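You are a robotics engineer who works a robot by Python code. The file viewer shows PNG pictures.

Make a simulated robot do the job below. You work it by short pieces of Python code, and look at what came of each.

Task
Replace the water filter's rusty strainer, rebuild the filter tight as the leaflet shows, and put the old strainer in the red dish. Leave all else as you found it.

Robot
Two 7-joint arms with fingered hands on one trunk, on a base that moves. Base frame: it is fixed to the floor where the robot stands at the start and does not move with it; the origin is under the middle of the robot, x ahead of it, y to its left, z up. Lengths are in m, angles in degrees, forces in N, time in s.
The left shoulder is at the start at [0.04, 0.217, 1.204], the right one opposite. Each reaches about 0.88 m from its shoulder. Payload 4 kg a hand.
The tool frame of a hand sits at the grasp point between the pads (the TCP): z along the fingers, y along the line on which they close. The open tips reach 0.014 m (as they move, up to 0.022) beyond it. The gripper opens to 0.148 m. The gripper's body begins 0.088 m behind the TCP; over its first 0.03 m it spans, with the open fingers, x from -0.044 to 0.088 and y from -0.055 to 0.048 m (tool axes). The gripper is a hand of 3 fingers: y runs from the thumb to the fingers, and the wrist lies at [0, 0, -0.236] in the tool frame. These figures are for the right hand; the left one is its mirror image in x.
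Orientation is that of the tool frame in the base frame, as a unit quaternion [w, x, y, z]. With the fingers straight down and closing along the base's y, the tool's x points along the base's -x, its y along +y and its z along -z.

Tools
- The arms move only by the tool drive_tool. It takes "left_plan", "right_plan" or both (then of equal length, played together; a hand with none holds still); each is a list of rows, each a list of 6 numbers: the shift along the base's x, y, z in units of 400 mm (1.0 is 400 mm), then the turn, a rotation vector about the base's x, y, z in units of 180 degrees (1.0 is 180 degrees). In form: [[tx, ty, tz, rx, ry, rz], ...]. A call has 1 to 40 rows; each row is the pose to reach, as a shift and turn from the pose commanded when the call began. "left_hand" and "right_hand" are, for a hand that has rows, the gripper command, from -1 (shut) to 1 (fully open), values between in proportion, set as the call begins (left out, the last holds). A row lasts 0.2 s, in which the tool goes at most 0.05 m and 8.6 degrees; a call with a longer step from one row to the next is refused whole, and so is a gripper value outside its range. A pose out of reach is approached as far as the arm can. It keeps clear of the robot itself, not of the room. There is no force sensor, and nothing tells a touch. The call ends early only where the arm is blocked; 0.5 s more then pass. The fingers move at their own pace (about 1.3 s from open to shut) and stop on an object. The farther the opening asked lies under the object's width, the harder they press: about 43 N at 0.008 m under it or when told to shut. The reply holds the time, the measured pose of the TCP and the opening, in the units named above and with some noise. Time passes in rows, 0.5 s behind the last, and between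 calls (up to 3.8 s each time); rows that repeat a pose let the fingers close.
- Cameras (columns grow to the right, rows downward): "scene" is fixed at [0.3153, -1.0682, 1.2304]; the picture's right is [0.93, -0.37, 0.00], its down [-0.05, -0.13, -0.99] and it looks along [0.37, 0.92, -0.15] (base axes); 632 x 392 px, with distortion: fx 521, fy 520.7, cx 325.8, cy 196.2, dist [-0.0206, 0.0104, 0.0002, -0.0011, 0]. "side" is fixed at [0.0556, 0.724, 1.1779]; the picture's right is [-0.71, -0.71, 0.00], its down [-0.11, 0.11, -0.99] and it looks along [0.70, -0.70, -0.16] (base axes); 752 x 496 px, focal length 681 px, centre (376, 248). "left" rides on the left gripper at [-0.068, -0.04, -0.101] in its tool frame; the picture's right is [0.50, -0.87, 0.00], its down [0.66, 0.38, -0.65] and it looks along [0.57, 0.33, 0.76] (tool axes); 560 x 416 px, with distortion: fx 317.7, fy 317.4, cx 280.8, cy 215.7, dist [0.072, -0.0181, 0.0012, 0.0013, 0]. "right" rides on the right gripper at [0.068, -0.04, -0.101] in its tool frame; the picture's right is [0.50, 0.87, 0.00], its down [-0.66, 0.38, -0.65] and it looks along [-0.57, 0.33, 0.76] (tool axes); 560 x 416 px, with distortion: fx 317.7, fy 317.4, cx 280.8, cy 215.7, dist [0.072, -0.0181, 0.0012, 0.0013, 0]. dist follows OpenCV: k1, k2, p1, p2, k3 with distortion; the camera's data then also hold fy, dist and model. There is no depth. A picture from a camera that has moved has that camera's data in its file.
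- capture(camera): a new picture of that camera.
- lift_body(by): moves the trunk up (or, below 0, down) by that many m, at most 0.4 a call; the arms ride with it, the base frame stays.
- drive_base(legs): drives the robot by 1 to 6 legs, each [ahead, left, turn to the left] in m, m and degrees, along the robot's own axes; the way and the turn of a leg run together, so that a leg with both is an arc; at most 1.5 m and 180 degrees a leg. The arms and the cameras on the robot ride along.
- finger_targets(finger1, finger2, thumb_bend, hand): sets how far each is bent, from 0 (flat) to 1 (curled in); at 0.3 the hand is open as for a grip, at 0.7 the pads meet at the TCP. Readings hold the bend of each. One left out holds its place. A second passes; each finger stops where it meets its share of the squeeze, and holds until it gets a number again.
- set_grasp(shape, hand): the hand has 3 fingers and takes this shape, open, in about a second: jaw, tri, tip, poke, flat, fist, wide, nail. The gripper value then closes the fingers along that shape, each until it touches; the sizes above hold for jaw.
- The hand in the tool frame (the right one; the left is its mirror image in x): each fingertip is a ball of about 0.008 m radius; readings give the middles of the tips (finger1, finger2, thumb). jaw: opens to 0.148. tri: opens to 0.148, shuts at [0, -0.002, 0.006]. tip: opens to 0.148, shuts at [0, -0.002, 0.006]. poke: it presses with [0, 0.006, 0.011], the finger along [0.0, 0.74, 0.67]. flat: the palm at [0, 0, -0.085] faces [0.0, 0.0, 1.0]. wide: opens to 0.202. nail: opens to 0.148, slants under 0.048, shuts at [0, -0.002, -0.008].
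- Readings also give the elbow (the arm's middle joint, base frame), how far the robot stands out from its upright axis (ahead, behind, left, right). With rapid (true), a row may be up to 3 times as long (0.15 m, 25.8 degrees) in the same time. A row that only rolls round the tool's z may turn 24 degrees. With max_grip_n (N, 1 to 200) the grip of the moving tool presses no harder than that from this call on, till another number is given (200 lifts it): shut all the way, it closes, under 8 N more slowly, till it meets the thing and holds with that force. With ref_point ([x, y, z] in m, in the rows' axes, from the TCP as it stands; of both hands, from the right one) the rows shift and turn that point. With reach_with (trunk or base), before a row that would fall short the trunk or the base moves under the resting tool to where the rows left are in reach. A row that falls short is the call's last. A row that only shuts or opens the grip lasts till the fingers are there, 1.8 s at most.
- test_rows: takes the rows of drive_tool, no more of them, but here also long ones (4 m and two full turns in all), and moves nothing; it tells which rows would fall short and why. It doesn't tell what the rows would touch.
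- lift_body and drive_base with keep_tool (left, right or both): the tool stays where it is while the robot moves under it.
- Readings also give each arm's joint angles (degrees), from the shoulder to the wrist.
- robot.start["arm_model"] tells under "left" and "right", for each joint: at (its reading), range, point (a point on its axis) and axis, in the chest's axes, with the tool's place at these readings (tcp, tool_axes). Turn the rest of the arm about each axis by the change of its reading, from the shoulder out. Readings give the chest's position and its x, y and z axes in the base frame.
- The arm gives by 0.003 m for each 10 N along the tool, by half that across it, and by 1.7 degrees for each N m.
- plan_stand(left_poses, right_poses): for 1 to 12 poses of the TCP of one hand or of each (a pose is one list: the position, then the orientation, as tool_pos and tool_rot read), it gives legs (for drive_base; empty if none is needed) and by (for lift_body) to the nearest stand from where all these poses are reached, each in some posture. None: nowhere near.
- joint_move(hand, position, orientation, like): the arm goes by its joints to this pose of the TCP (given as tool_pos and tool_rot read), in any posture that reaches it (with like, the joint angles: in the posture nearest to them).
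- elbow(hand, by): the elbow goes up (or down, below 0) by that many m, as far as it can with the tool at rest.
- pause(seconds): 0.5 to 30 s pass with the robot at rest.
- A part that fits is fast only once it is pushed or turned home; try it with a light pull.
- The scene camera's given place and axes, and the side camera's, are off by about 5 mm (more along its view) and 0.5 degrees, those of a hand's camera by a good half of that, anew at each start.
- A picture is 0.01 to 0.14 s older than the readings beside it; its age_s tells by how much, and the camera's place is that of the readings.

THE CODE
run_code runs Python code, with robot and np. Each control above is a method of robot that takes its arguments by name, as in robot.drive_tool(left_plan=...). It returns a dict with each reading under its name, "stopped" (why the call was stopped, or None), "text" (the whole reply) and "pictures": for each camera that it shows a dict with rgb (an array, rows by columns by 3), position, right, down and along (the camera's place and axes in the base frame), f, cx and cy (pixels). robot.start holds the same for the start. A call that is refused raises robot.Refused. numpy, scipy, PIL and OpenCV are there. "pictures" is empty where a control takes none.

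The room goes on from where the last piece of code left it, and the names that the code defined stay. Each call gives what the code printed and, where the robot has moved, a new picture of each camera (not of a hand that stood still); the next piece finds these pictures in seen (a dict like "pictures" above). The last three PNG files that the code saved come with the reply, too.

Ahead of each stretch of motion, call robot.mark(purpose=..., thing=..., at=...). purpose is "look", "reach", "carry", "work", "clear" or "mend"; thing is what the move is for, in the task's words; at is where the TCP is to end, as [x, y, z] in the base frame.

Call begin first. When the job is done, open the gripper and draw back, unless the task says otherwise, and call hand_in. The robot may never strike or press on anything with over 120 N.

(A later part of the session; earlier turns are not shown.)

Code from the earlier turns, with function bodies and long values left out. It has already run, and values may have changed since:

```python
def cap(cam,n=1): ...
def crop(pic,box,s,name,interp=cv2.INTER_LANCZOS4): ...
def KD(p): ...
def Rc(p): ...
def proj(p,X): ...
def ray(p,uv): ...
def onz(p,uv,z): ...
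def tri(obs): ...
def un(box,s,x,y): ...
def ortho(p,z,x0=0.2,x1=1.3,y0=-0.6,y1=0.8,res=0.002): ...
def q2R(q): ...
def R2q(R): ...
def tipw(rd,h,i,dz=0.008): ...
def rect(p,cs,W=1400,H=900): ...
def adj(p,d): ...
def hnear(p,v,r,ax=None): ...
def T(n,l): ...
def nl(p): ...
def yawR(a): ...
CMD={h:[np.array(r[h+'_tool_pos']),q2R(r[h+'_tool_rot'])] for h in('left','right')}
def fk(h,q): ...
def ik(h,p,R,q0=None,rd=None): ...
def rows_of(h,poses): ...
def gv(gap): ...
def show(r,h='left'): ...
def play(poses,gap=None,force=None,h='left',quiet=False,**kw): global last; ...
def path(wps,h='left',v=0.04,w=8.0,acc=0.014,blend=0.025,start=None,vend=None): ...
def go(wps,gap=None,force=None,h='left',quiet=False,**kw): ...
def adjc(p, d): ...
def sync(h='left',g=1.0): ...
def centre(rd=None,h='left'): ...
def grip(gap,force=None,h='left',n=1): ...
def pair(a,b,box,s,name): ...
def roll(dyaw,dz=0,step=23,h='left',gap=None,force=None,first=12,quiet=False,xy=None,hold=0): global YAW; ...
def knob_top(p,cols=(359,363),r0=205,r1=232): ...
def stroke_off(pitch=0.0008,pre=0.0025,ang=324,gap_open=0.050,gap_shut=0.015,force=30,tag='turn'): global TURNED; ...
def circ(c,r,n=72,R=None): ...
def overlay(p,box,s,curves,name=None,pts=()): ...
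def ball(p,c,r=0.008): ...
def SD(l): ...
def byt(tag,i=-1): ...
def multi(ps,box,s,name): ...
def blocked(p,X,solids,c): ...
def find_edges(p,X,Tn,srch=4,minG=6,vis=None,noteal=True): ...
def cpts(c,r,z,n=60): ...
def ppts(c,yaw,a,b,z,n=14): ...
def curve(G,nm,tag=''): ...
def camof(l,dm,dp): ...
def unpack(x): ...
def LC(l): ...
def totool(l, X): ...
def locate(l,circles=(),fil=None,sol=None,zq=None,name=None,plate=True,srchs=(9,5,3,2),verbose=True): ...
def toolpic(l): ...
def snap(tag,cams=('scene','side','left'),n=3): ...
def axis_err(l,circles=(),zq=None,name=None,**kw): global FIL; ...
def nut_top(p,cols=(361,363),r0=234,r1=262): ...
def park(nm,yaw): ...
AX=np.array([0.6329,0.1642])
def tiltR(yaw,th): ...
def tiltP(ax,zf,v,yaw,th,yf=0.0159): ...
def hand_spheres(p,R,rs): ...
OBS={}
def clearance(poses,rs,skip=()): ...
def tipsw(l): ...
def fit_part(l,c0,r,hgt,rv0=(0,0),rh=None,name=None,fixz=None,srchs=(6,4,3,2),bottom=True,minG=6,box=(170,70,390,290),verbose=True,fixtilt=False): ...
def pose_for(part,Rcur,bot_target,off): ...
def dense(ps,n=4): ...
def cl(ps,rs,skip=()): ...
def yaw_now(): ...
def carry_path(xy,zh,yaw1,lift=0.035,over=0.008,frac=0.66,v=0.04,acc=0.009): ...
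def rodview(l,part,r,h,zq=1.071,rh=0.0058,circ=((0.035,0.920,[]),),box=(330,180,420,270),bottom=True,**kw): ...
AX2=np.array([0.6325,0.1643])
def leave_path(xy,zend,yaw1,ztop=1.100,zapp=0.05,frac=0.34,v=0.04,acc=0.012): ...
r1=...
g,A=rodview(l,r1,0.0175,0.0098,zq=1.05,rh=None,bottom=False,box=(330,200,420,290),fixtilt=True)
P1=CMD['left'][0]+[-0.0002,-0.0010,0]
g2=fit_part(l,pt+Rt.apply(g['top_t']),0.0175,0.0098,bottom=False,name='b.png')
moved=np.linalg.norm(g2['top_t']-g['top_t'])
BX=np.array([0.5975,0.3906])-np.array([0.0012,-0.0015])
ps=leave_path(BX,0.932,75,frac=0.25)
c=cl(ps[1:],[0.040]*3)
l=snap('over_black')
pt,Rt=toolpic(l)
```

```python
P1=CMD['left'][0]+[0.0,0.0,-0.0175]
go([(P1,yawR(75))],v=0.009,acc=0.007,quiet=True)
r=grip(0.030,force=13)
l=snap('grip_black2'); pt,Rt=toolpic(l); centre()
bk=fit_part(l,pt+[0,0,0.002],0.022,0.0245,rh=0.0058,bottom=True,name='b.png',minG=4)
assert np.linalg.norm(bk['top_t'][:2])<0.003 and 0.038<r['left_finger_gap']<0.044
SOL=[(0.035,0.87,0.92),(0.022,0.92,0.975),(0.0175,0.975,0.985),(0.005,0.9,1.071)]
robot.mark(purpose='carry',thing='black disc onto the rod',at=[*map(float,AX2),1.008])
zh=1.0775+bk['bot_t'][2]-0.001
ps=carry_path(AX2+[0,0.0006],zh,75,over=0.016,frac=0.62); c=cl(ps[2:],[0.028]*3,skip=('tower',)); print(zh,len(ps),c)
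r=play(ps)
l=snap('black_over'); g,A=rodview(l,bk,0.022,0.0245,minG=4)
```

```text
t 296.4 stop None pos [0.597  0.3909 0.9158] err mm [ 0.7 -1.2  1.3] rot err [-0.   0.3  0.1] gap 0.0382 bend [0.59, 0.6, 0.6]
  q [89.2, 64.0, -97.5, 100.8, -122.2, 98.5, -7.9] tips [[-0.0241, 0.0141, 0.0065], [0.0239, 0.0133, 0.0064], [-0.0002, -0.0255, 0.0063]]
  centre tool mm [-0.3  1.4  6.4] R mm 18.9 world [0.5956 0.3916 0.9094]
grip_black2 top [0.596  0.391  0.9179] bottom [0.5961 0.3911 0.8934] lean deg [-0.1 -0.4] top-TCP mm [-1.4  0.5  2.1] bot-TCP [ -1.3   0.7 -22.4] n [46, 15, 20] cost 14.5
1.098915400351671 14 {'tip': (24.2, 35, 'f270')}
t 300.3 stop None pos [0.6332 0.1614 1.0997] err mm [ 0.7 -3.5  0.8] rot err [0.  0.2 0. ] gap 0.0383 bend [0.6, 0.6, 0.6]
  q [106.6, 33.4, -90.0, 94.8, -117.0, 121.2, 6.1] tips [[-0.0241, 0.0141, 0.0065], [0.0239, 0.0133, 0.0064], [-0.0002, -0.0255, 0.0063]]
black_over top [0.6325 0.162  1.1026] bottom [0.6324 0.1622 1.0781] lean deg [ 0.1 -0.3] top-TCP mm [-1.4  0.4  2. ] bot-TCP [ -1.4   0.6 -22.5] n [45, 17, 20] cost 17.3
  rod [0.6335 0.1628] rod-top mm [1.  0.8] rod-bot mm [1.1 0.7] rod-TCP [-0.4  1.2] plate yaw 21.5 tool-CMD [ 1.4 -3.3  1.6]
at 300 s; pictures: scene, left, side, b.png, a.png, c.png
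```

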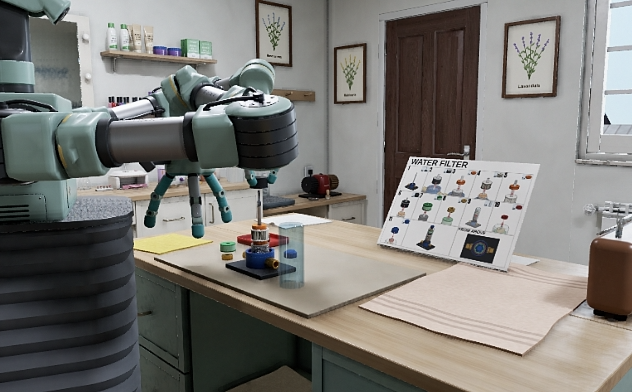

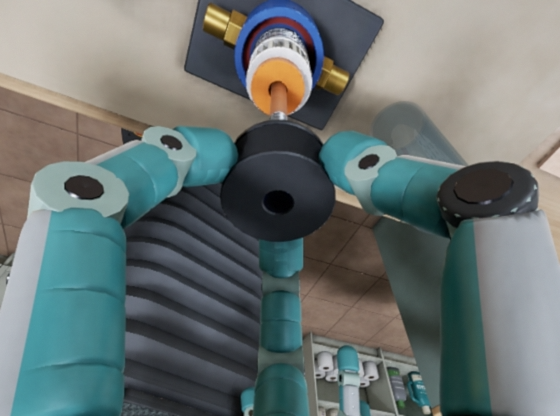

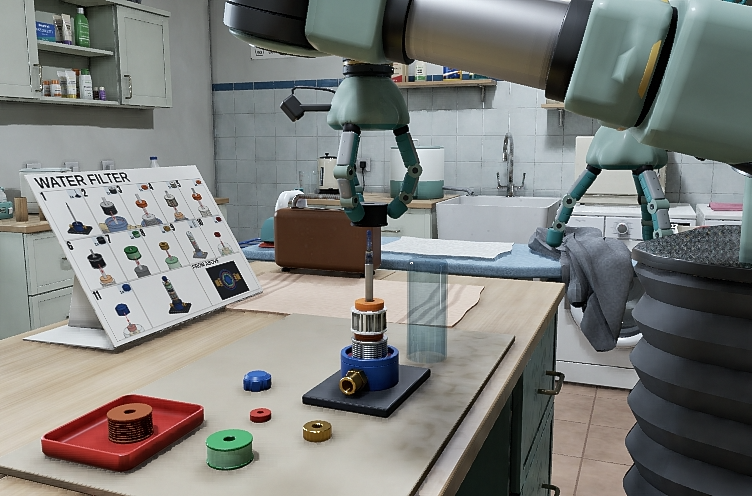

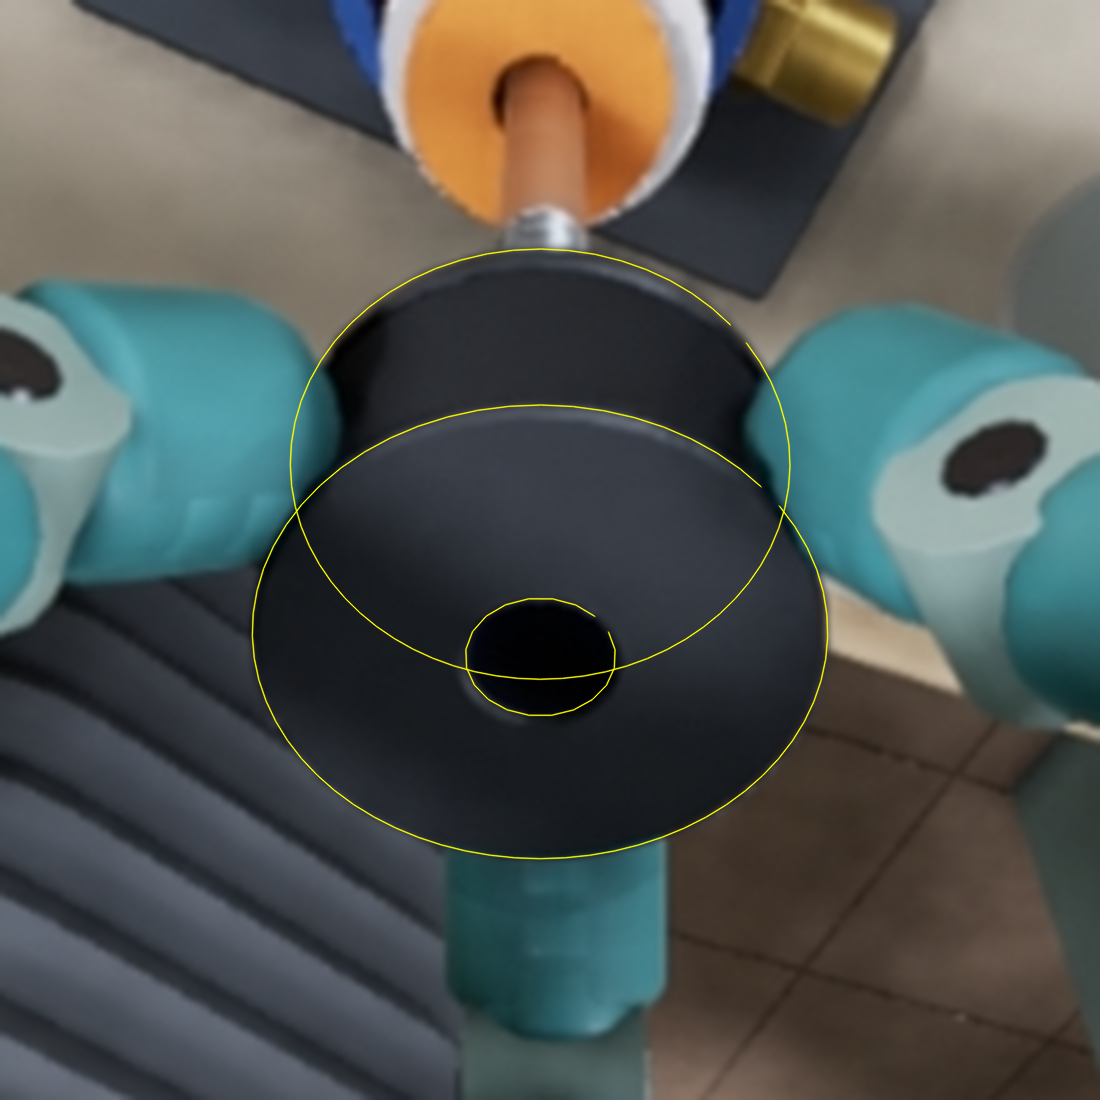

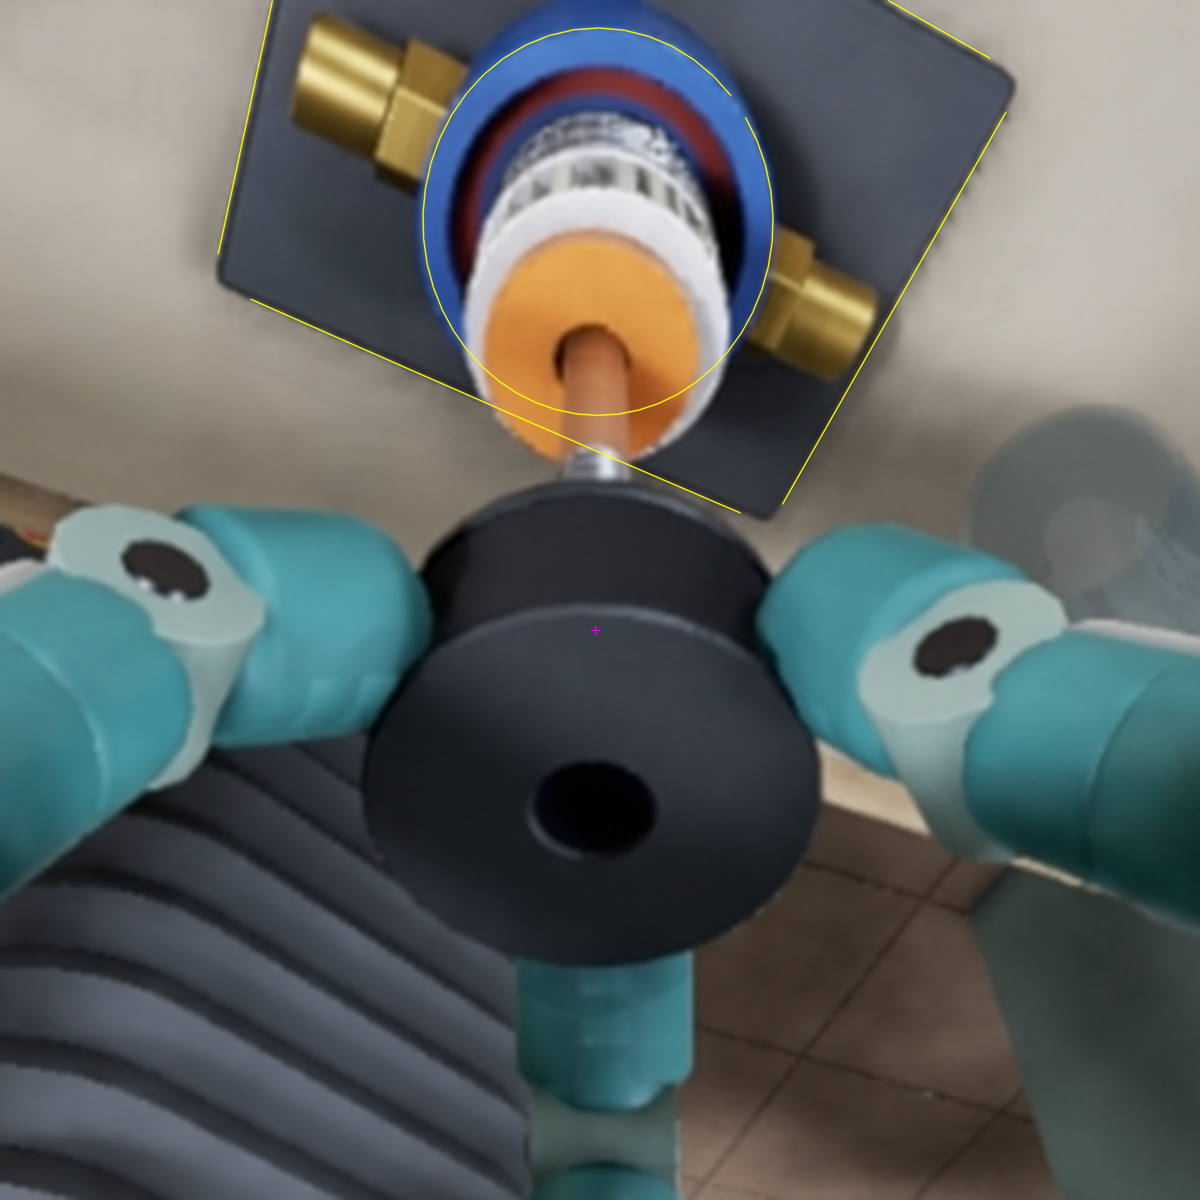

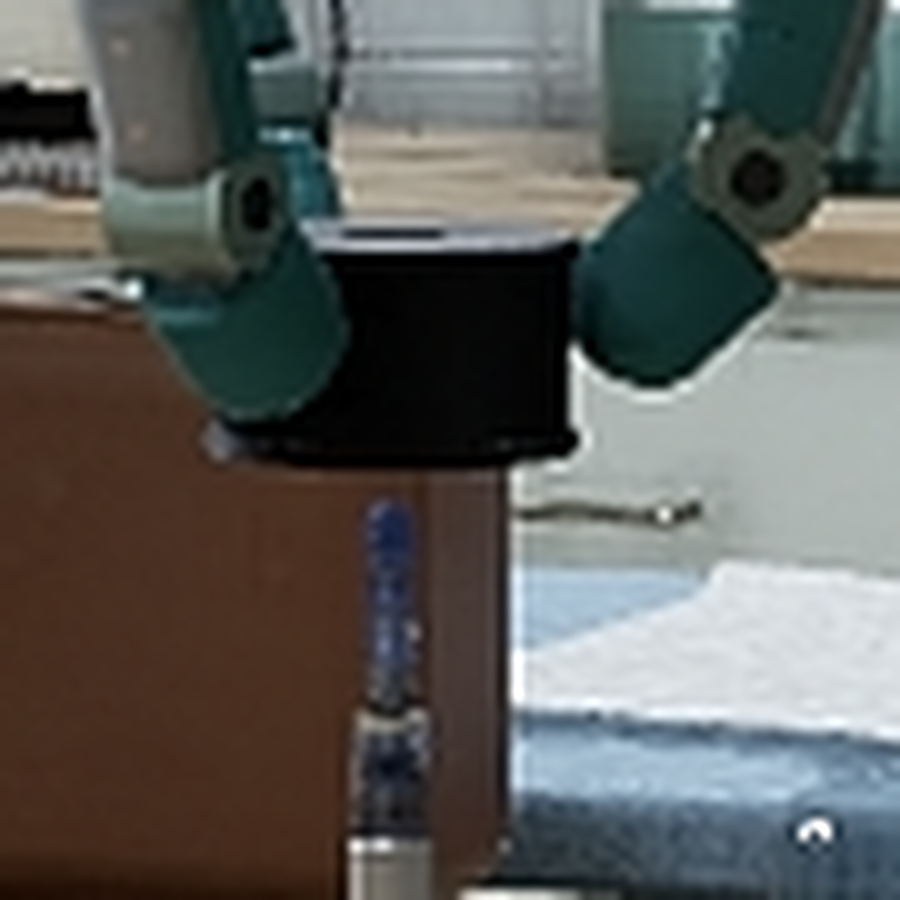

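```python
P1=CMD['left'][0]+[0.0004,-0.0003,0]
r=go([(np.r_[P1[:2],1.0685],yawR(75))],v=0.010,acc=0.005,vend=0.005)
l=snap('black_tip'); g,A=rodview(l,bk,0.022,0.0245,zq=1.05,rh=None,box=(330,200,420,290),minG=4)
import os; os.remove('a.png')
```

```text
t 301.6 stop None pos [0.6326 0.1624 1.0687] err mm [-0.3 -2.2  0.2] rot err [0.  0.2 0.1] gap 0.0385 bend [0.6, 0.6, 0.6]
  q [103.0, 34.3, -90.0, 97.3, -118.5, 118.2, 8.9] tips [[-0.0241, 0.0141, 0.0065], [0.0235, 0.0148, 0.0055], [-0.0002, -0.0255, 0.0063]]
black_tip top [0.6325 0.1626 1.0709] bottom [0.6322 0.1625 1.0464] lean deg [0.5 0.2] top-TCP mm [-1.2  0.7  2.1] bot-TCP [ -1.4   0.6 -22.4] n [43, 18] cost 6.1
  rod [0.6341 0.1619] rod-top mm [ 1.7 -0.7] rod-bot mm [ 1.9 -0.6] rod-TCP [0.5 0. ] plate yaw 21.6 tool-CMD [ 0.7 -2.7  0.3]
at 302 s; pictures: scene, left, side, b.png, c.png
```

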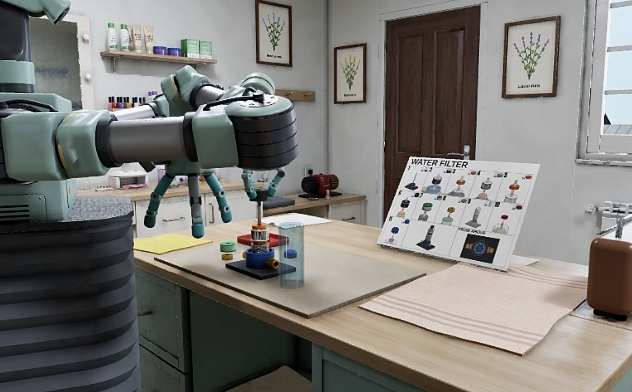

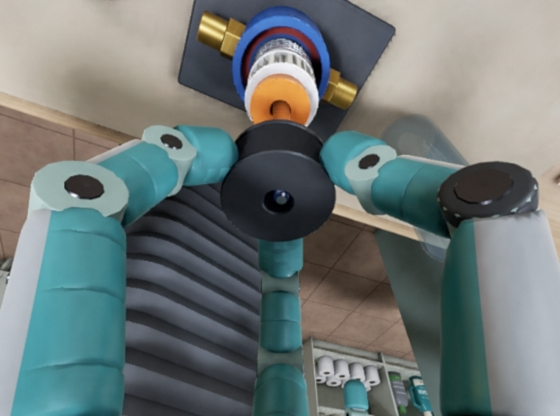

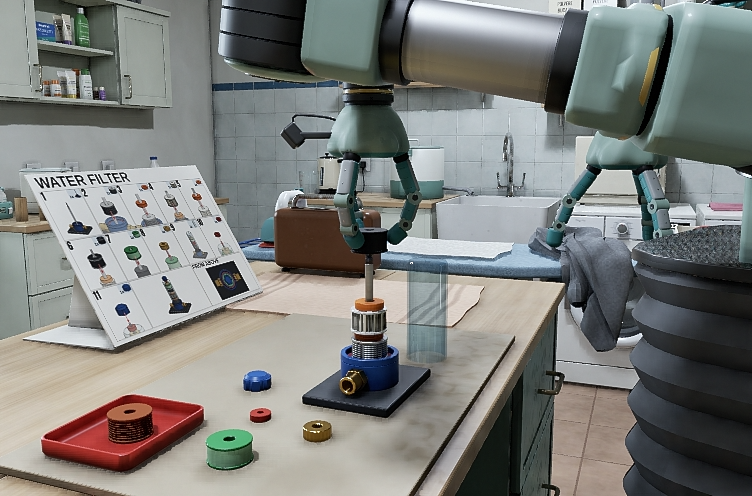

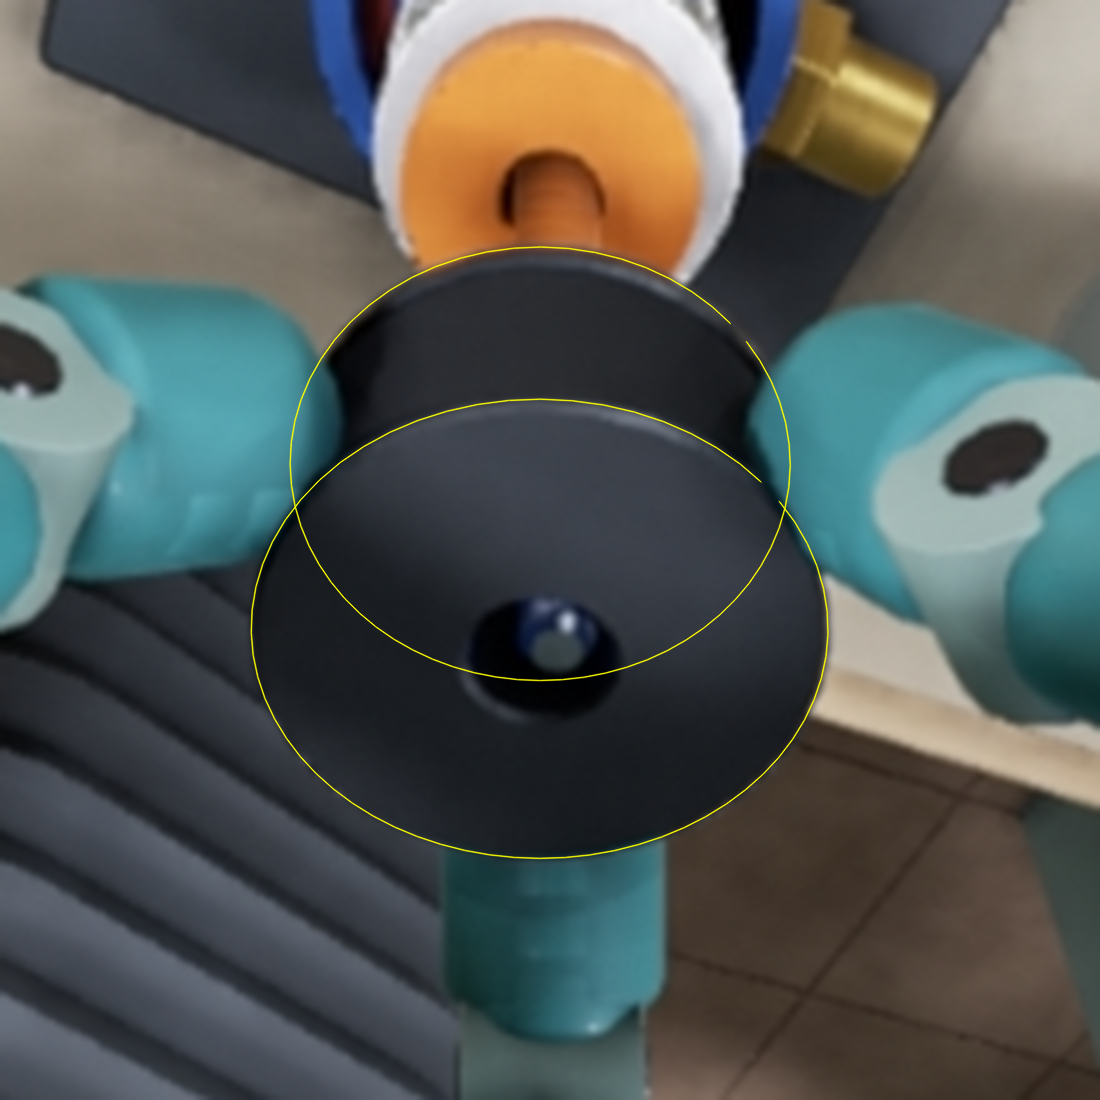

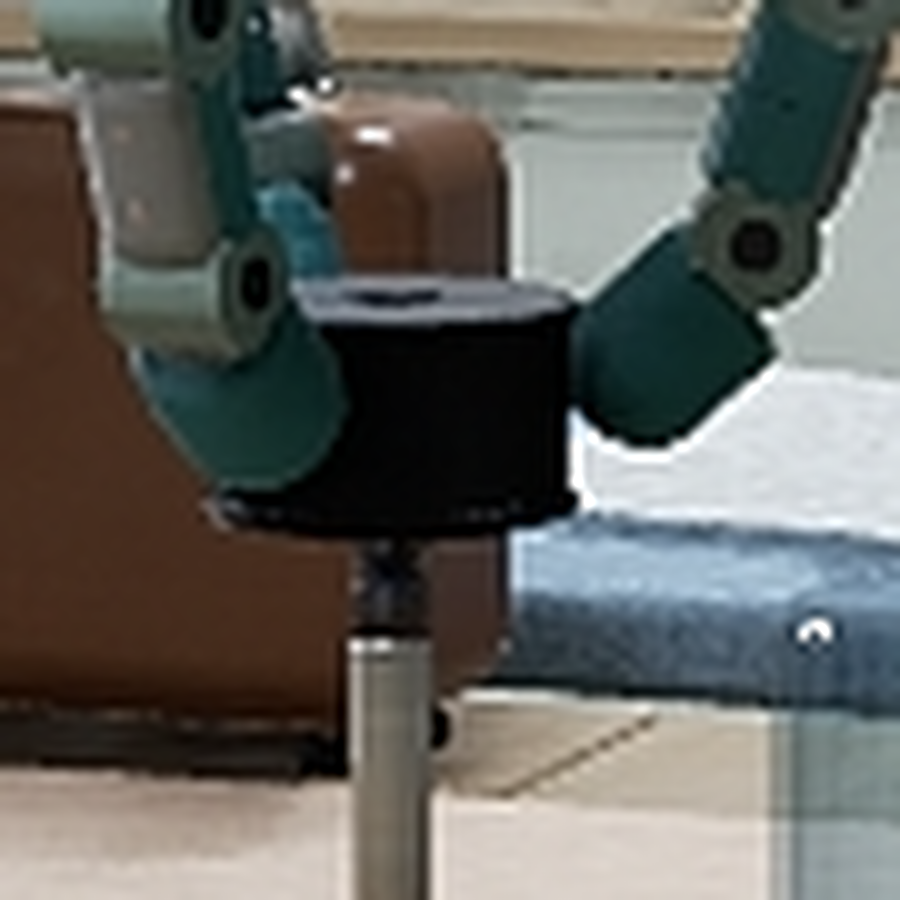

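```python
P1=CMD['left'][0]+[0.0012,-0.0006,0]
r=play([(P1+[0,0,-dz],yawR(75)) for dz in (0.0,0.002,0.006,0.012)],quiet=True)
l=snap('black_thick'); g2,A=rodview(l,g,0.022,0.0245,zq=1.05,rh=None,box=(330,200,420,290),minG=4)
moved=np.linalg.norm(g2['top_t']-g['top_t']); print(moved)
if moved<0.0015:
    e=np.clip((A-g2['top'])[:2],-0.001,0.001)*0.6
    r=go([(np.r_[P1[:2]+e+[-0.0003,0.0003],1.0075],yawR(75))],v=0.014,acc=0.008,vend=0.004)
    l=snap('black_low2'); rodview(l,g,0.022,0.0245,zq=1.0,rh=None,minG=4)
    robot.mark(purpose='clear',thing='black disc',at=[float(a) for a in CMD['left'][0]])
    r=grip(0.064,force=13)
    l=snap('black_seated')
    multi([byt('at_black')['side'],byt('black_low2')['side'],l['side']],(330,255,410,365),6,'c.png')
os.remove('a.png')
```

```text
black_thick top [0.634  0.1636 1.0597] bottom [0.6338 0.1635 1.0352] lean deg [0.4 0.2] top-TCP mm [-1.1  0.7  2.2] bot-TCP [ -1.3   0.7 -22.3] n [45, 19] cost 10.0
  rod [0.6344 0.1628] rod-top mm [ 0.4 -0.8] rod-bot mm [ 0.6 -0.8] rod-TCP [-0.7 -0.1] plate yaw 21.6 tool-CMD [ 1.  -1.2  1. ]
0.00016033249023486858
t 304.3 stop None pos [0.6332 0.1633 1.0069] err mm [-0.8 -0.5 -0.6] rot err [0.  0.2 0.1] gap 0.0387 bend [0.6, 0.6, 0.6]
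  q [96.0, 34.9, -90.8, 99.2, -121.6, 112.3, 12.9] tips [[-0.0241, 0.0141, 0.0065], [0.0235, 0.0148, 0.0055], [-0.0002, -0.0255, 0.0063]]
black_low2 top [0.6333 0.163  1.0097] bottom [0.633  0.163  0.9852] lean deg [ 0.7 -0. ] top-TCP mm [-1.3  0.6  2.4] bot-TCP [ -1.6   0.6 -22.1] n [46, 18] cost 11.3
  rod [0.6328 0.1629] rod-top mm [-0.6 -0.2] rod-bot mm [-0.3 -0.2] rod-TCP [-1.8  0.4] plate yaw 21.5 tool-CMD [ 0.6 -1.4 -0.2]
t 305.5 stop None pos [0.6334 0.1632 1.0068] err mm [-0.6 -0.6 -0.7] rot err [0.  0.2 0. ] gap 0.0628 bend [0.53, 0.53, 0.53]
  q [96.0, 34.9, -90.7, 99.2, -121.6, 112.2, 12.9] tips [[-0.0336, 0.0205, 0.0062], [0.0341, 0.0198, 0.0063], [0.0002, -0.0395, 0.0066]]
at 306 s; pictures: scene, left, side, b.png, c.png
```

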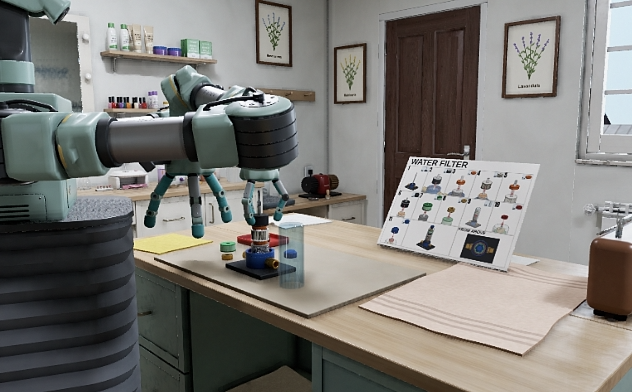

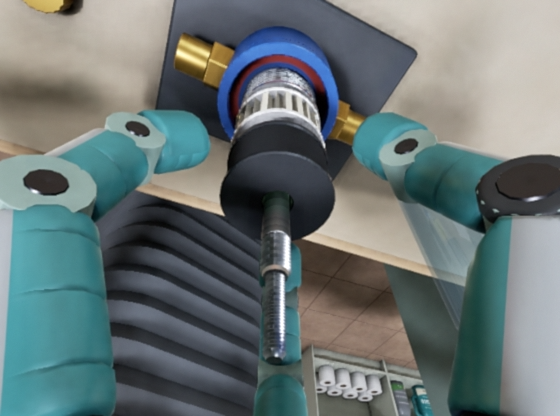

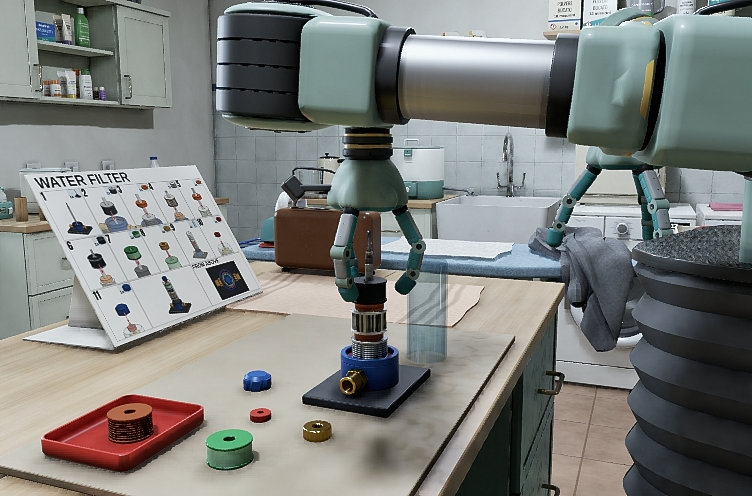

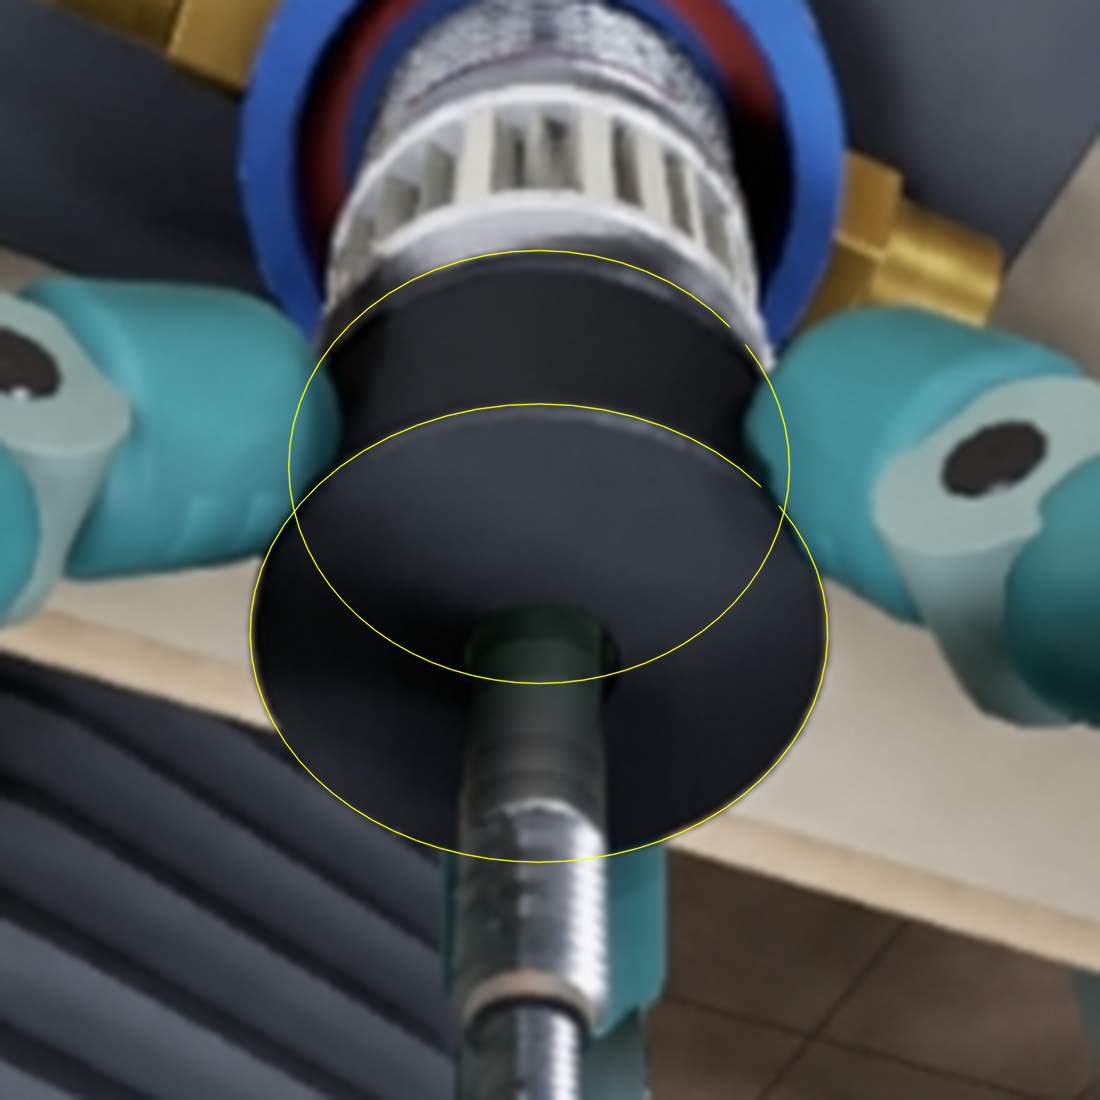

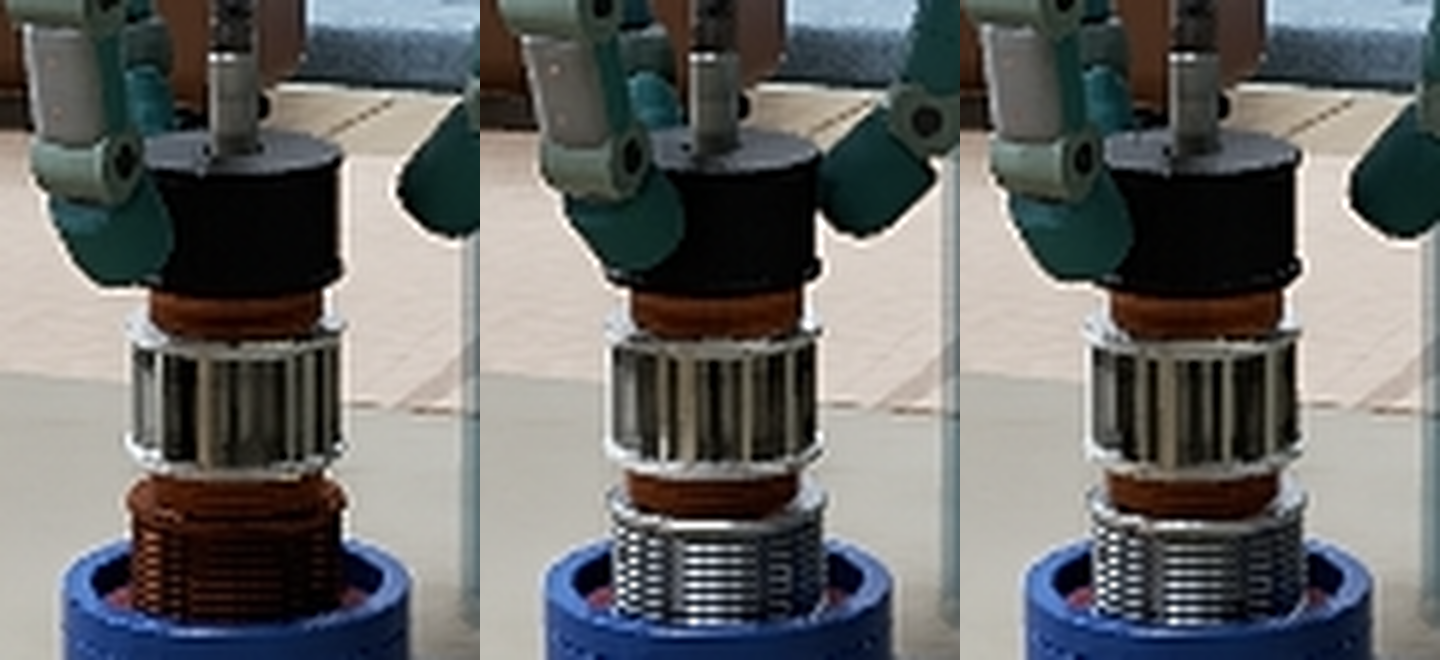

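```python
OBS['stack']=(AX,0.0225,1.010); OBS['tower']=(np.array([0.5965,0.390]),0.023,0.893)
l=byt('over_black'); gg=fit_part(byt('green_released'),[0.597,0.389,0.8925],0.022,0.0215,rh=0.0058,bottom=False,fixtilt=True)
GX=np.array([0.5958,0.3908])
ps=leave_path(GX,0.907,75,frac=0.25); c=cl(ps[1:],[0.040]*3); print(len(ps),c)
assert c.get('tip',(99,))[0]>8
robot.mark(purpose='reach',thing='green disc',at=[*map(float,GX),0.890])
r=play(ps)
l=snap('over_green'); pt,Rt=toolpic(l); print(pt-CMD['left'][0])
gr=fit_part(l,gg['top'],0.022,0.0215,rh=0.0058,bottom=False,fixtilt=True,name='a.png',srchs=(9,5,3,2))
```

```text
green_released top [0.5963 0.3883 0.8914] bottom [0.5963 0.3883 0.8699] lean deg [ 0. -0.] top-TCP mm [-0.5  0.6  4.8] bot-TCP [ -0.5   0.6 -16.7] n [53, 20] cost 21.5
15 {'mat': (20.0, 41, 'f150'), 'rod': (25.8, 0, 'f150'), 'tip': (26.2, 9, 'f30'), 'tower': (9.5, 41, 'f270'), 'stack': (8.4, 0, 'f150'), 'rim': (25.3, 41, 'f270')}
t 309.5 stop None pos [0.5961 0.3904 0.9065] err mm [ 0.3 -0.4 -0.5] rot err [-0.   0.3  0. ] gap 0.063 bend [0.53, 0.53, 0.53]
  q [86.4, 63.9, -95.7, 100.5, -123.3, 97.9, -7.7] tips [[-0.0336, 0.0205, 0.0062], [0.0347, 0.02, 0.0065], [0.0002, -0.0395, 0.0066]]
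[ 0.0034 -0.0002  0.0003]
over_green top [0.5986 0.3901 0.8927] bottom [0.5986 0.3901 0.8712] lean deg [ 0. -0.] top-TCP mm [ -0.7  -0.5 -14.6] bot-TCP [ -0.7  -0.5 -36.1] n [61, 20] cost 25.9
at 310 s; pictures: scene, left, side, a.png
```

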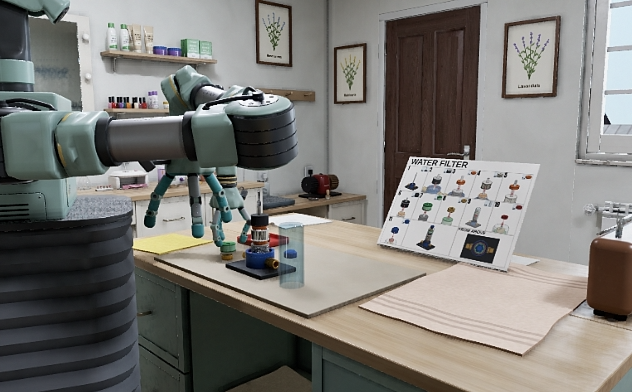

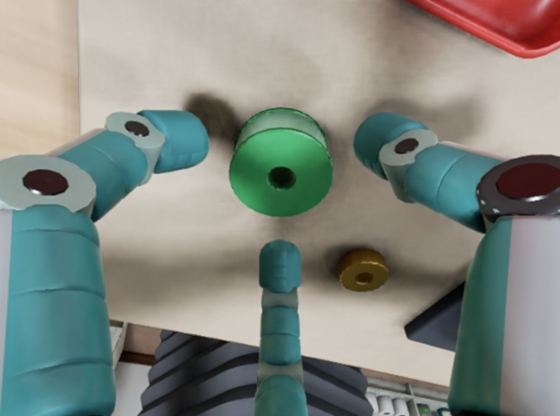

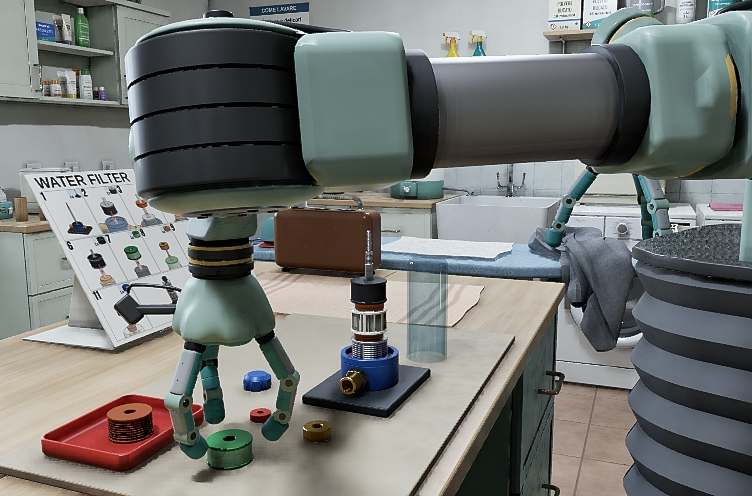

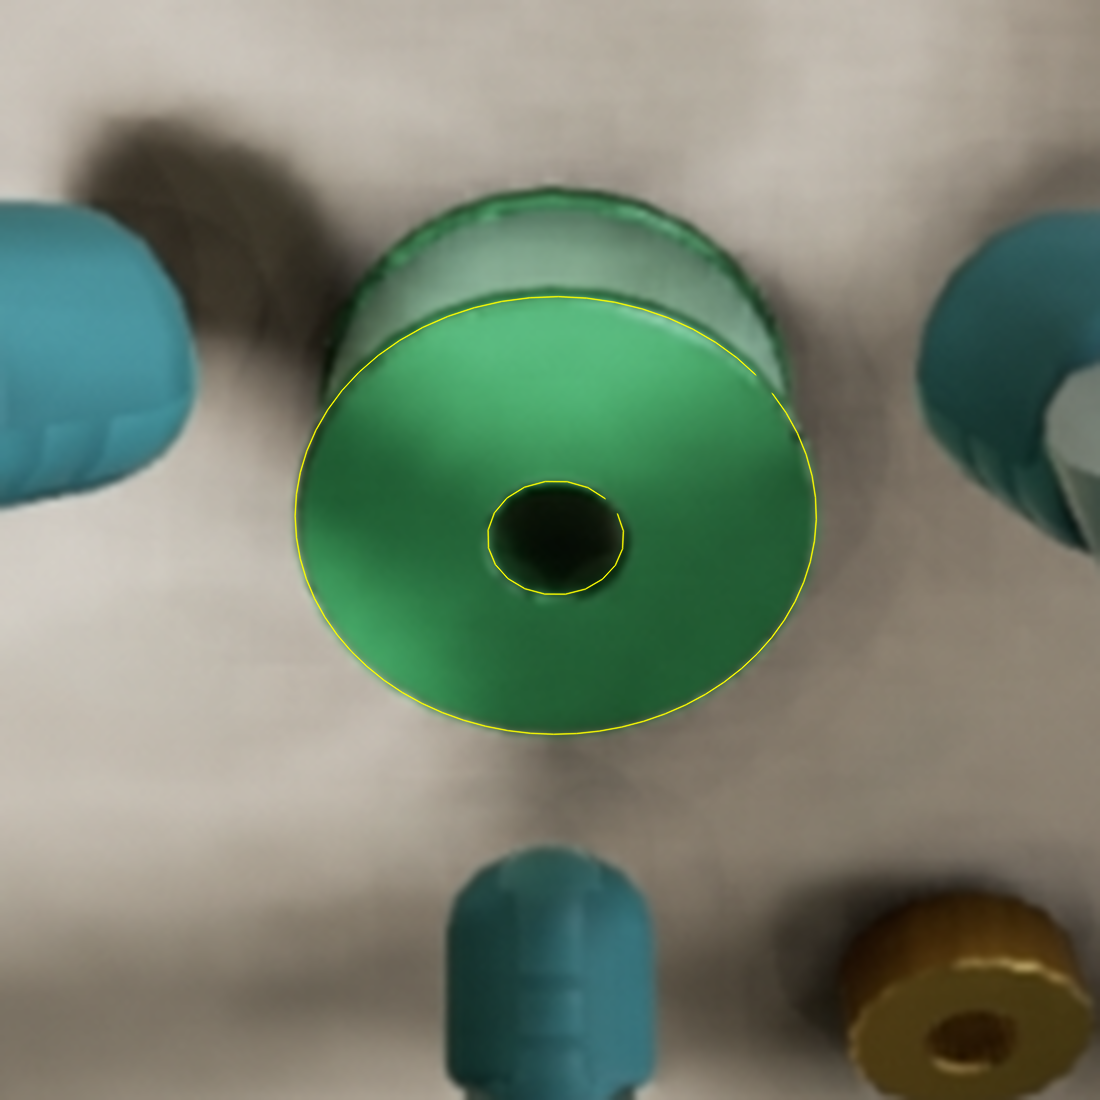

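```python
P1=CMD['left'][0]+[-0.0004,-0.0003,-0.016]
go([(P1,yawR(75))],v=0.009,acc=0.007,quiet=True)
r=grip(0.030,force=13)
l=snap('grip_green2'); pt,Rt=toolpic(l); centre()
gr=fit_part(l,pt+[0,0,0.0015],0.022,0.0215,rh=0.0058,bottom=True,name='b.png')
assert np.linalg.norm(gr['top_t'][:2])<0.003 and 0.037<r['left_finger_gap']<0.044
SOL=[(0.035,0.87,0.92),(0.022,0.92,1.010),(0.005,0.9,1.071)]
robot.mark(purpose='carry',thing='green disc onto the rod',at=[*map(float,AX2),1.030])
zh=1.0775+gr['bot_t'][2]-0.001; off=(gr['bot']-pt)[:2]
ps=carry_path(np.array([0.6326,0.1646])-0.7*off,zh,75,over=0.016,frac=0.62); c=cl(ps[2:],[0.028]*3,skip=('tower',)); print(zh,len(ps),c)
r=play(ps)
l=snap('green_over'); g,A=rodview(l,gr,0.022,0.0215)
os.remove('a.png')
```

```text
t 311.6 stop None pos [0.5948 0.3903 0.8909] err mm [-0.6 -0.2 -0.1] rot err [-0.   0.3  0. ] gap 0.0385 bend [0.6, 0.59, 0.6]
  q [84.4, 63.7, -95.6, 100.2, -123.5, 95.8, -6.7] tips [[-0.0228, 0.014, 0.006], [0.0231, 0.014, 0.0049], [0.0002, -0.0259, 0.0068]]
  centre tool mm [0.1 0.7 5.9] R mm 18.6 world [0.5941 0.3903 0.885 ]
grip_green2 top [0.5944 0.3903 0.8914] bottom [0.5942 0.3904 0.8699] lean deg [ 0.7 -0.4] top-TCP mm [-1.8 -0.3 -0.2] bot-TCP [ -2.1  -0.1 -21.7] n [39, 14, 20] cost 14.9
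1.0981700351139136 14 {'mat': (18.2, 0, 'f150'), 'tip': (23.2, 35, 'f30')}
t 315.5 stop None pos [0.6334 0.1633 1.0995] err mm [-0.6 -1.4  1.3] rot err [0.  0.2 0.1] gap 0.039 bend [0.6, 0.6, 0.6]
  q [105.6, 33.6, -88.8, 95.0, -118.4, 122.2, 5.6] tips [[-0.0245, 0.013, 0.0062], [0.0231, 0.014, 0.0049], [0.0002, -0.0259, 0.0068]]
green_over top [0.6333 0.1632 1.0998] bottom [0.6322 0.1625 1.0783] lean deg [2.9 2. ] top-TCP mm [-1.1  0.3 -0. ] bot-TCP [ -2.1  -0.5 -21.5] n [42, 18, 14] cost 20.9
  rod [0.6334 0.1631] rod-top mm [ 0.1 -0.1] rod-bot mm [1.2 0.6] rod-TCP [-1.   0.1] plate yaw 21.6 tool-CMD [ 0.3 -1.7  1.6]
at 315 s; pictures: scene, left, side, b.png, c.png
```

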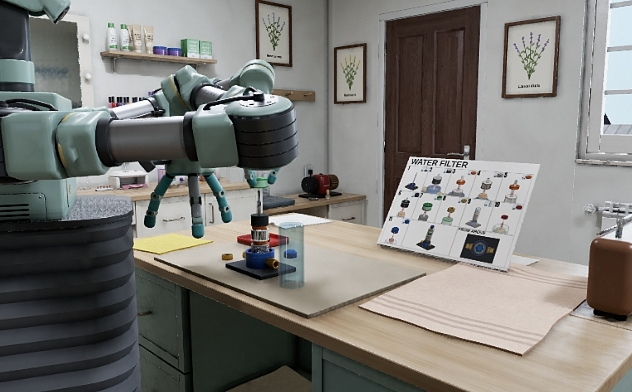

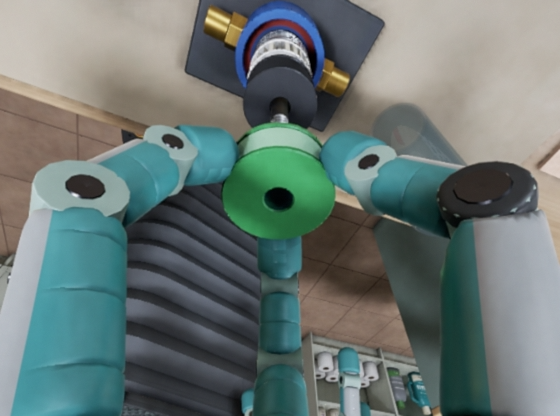

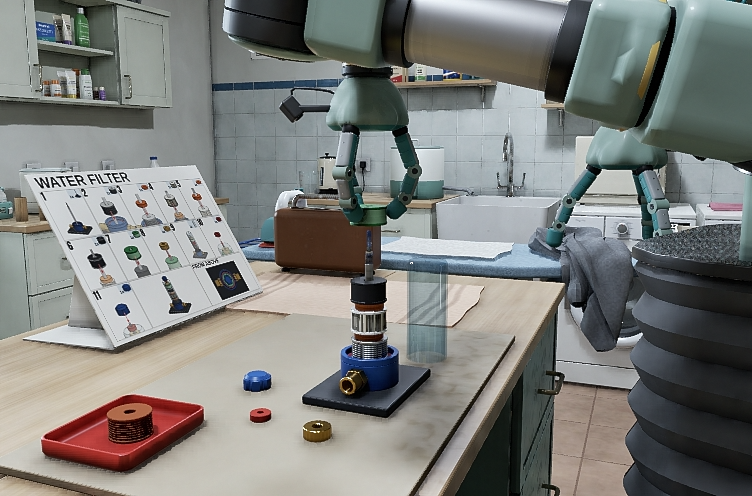

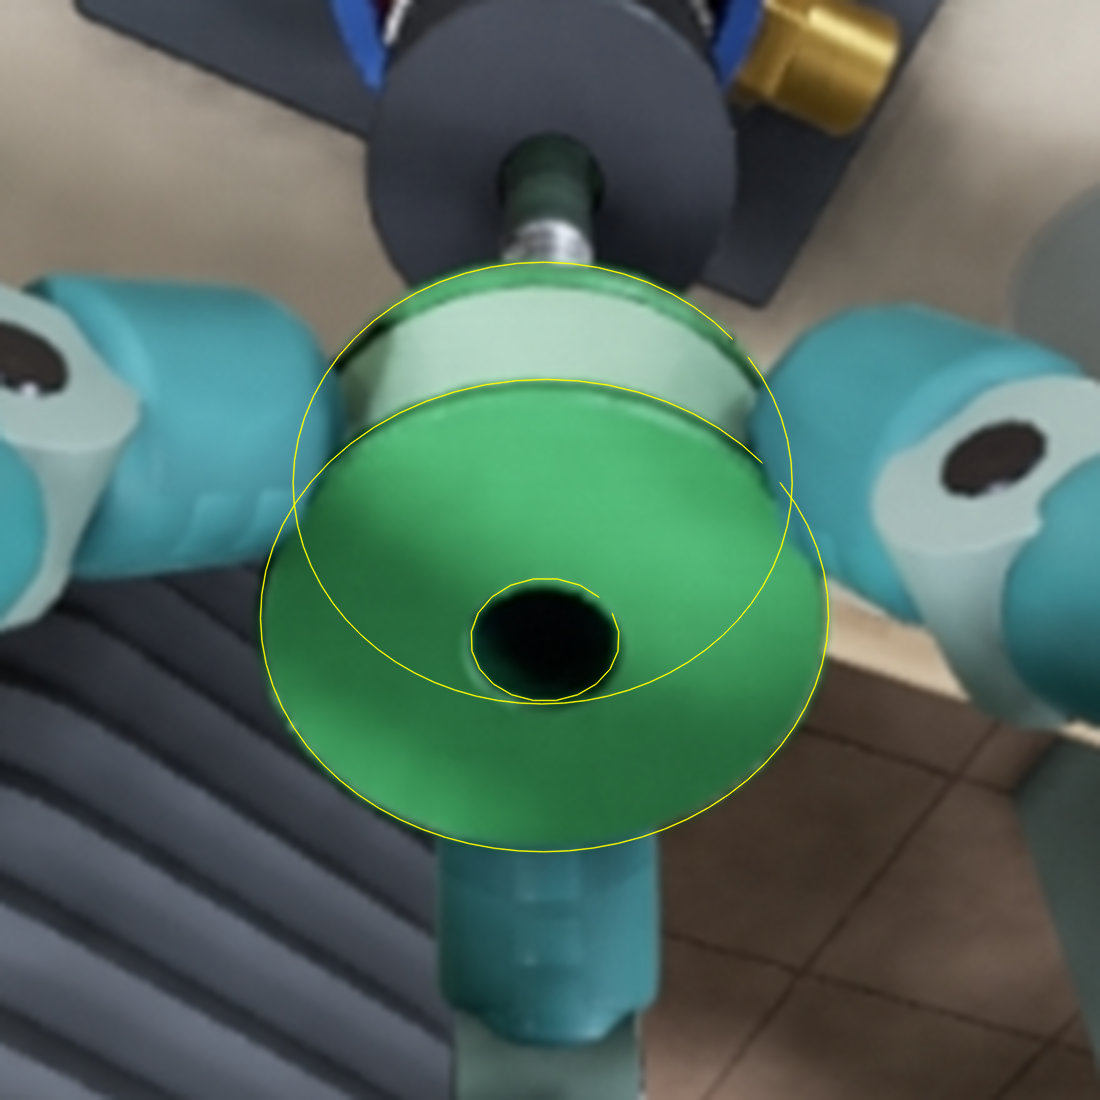

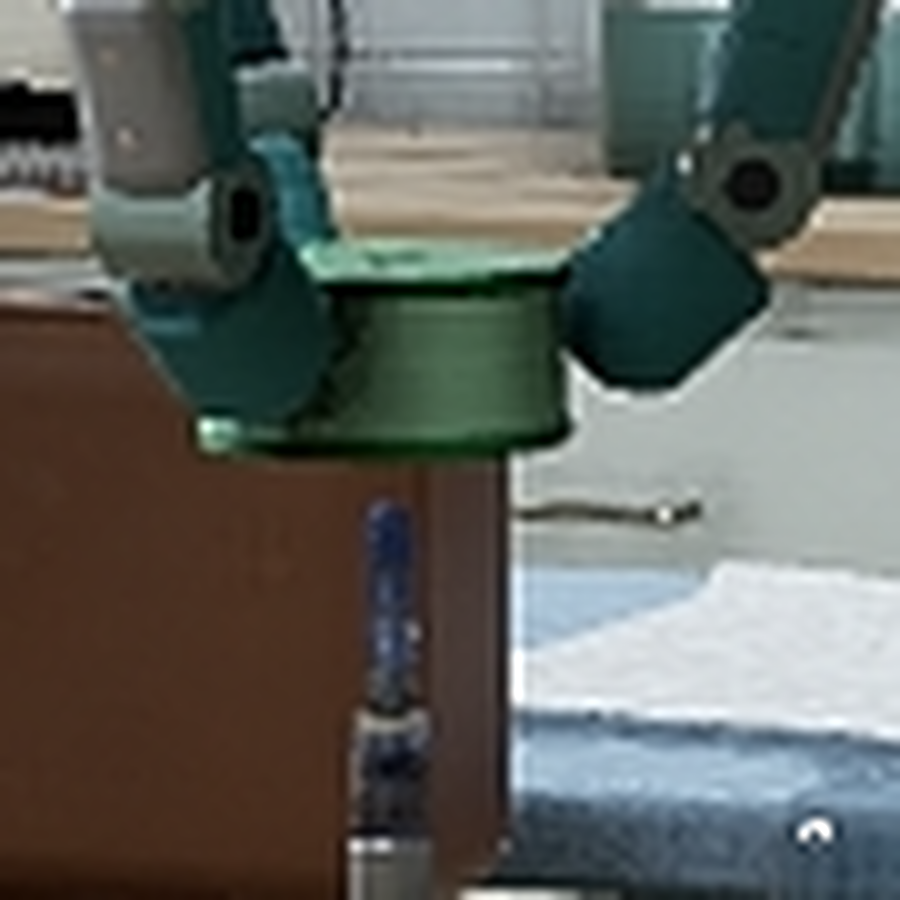

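```python
P1=CMD['left'][0]+[-0.0002,-0.0005,0]
r=go([(np.r_[P1[:2],1.0680],yawR(75))],v=0.010,acc=0.005,vend=0.005)
l=snap('green_tip'); g,A=rodview(l,gr,0.022,0.0215,zq=1.05,rh=None,box=(330,200,420,290),fixtilt=True)
os.remove('a.png')
```

```text
t 316.9 stop None pos [0.634  0.1635 1.0687] err mm [ 0.2 -0.7  0.7] rot err [0.  0.2 0.1] gap 0.0389 bend [0.6, 0.6, 0.6]
  q [102.0, 34.3, -88.9, 96.9, -119.8, 119.2, 8.1] tips [[-0.0231, 0.0145, 0.0062], [0.0231, 0.014, 0.0049], [0.0002, -0.0259, 0.0068]]
green_tip top [0.6338 0.163  1.0694] bottom [0.6338 0.163  1.0479] lean deg [0.1 0. ] top-TCP mm [-1.6 -0.1  0.2] bot-TCP [ -1.6  -0.1 -21.3] n [37, 19] cost 12.4
  rod [0.6341 0.1628] rod-top mm [ 0.3 -0.2] rod-bot mm [ 0.3 -0.2] rod-TCP [-1.3 -0.3] plate yaw 21.4 tool-CMD [ 1.6 -1.1  1.1]
at 317 s; pictures: scene, left, side, b.png, c.png
```

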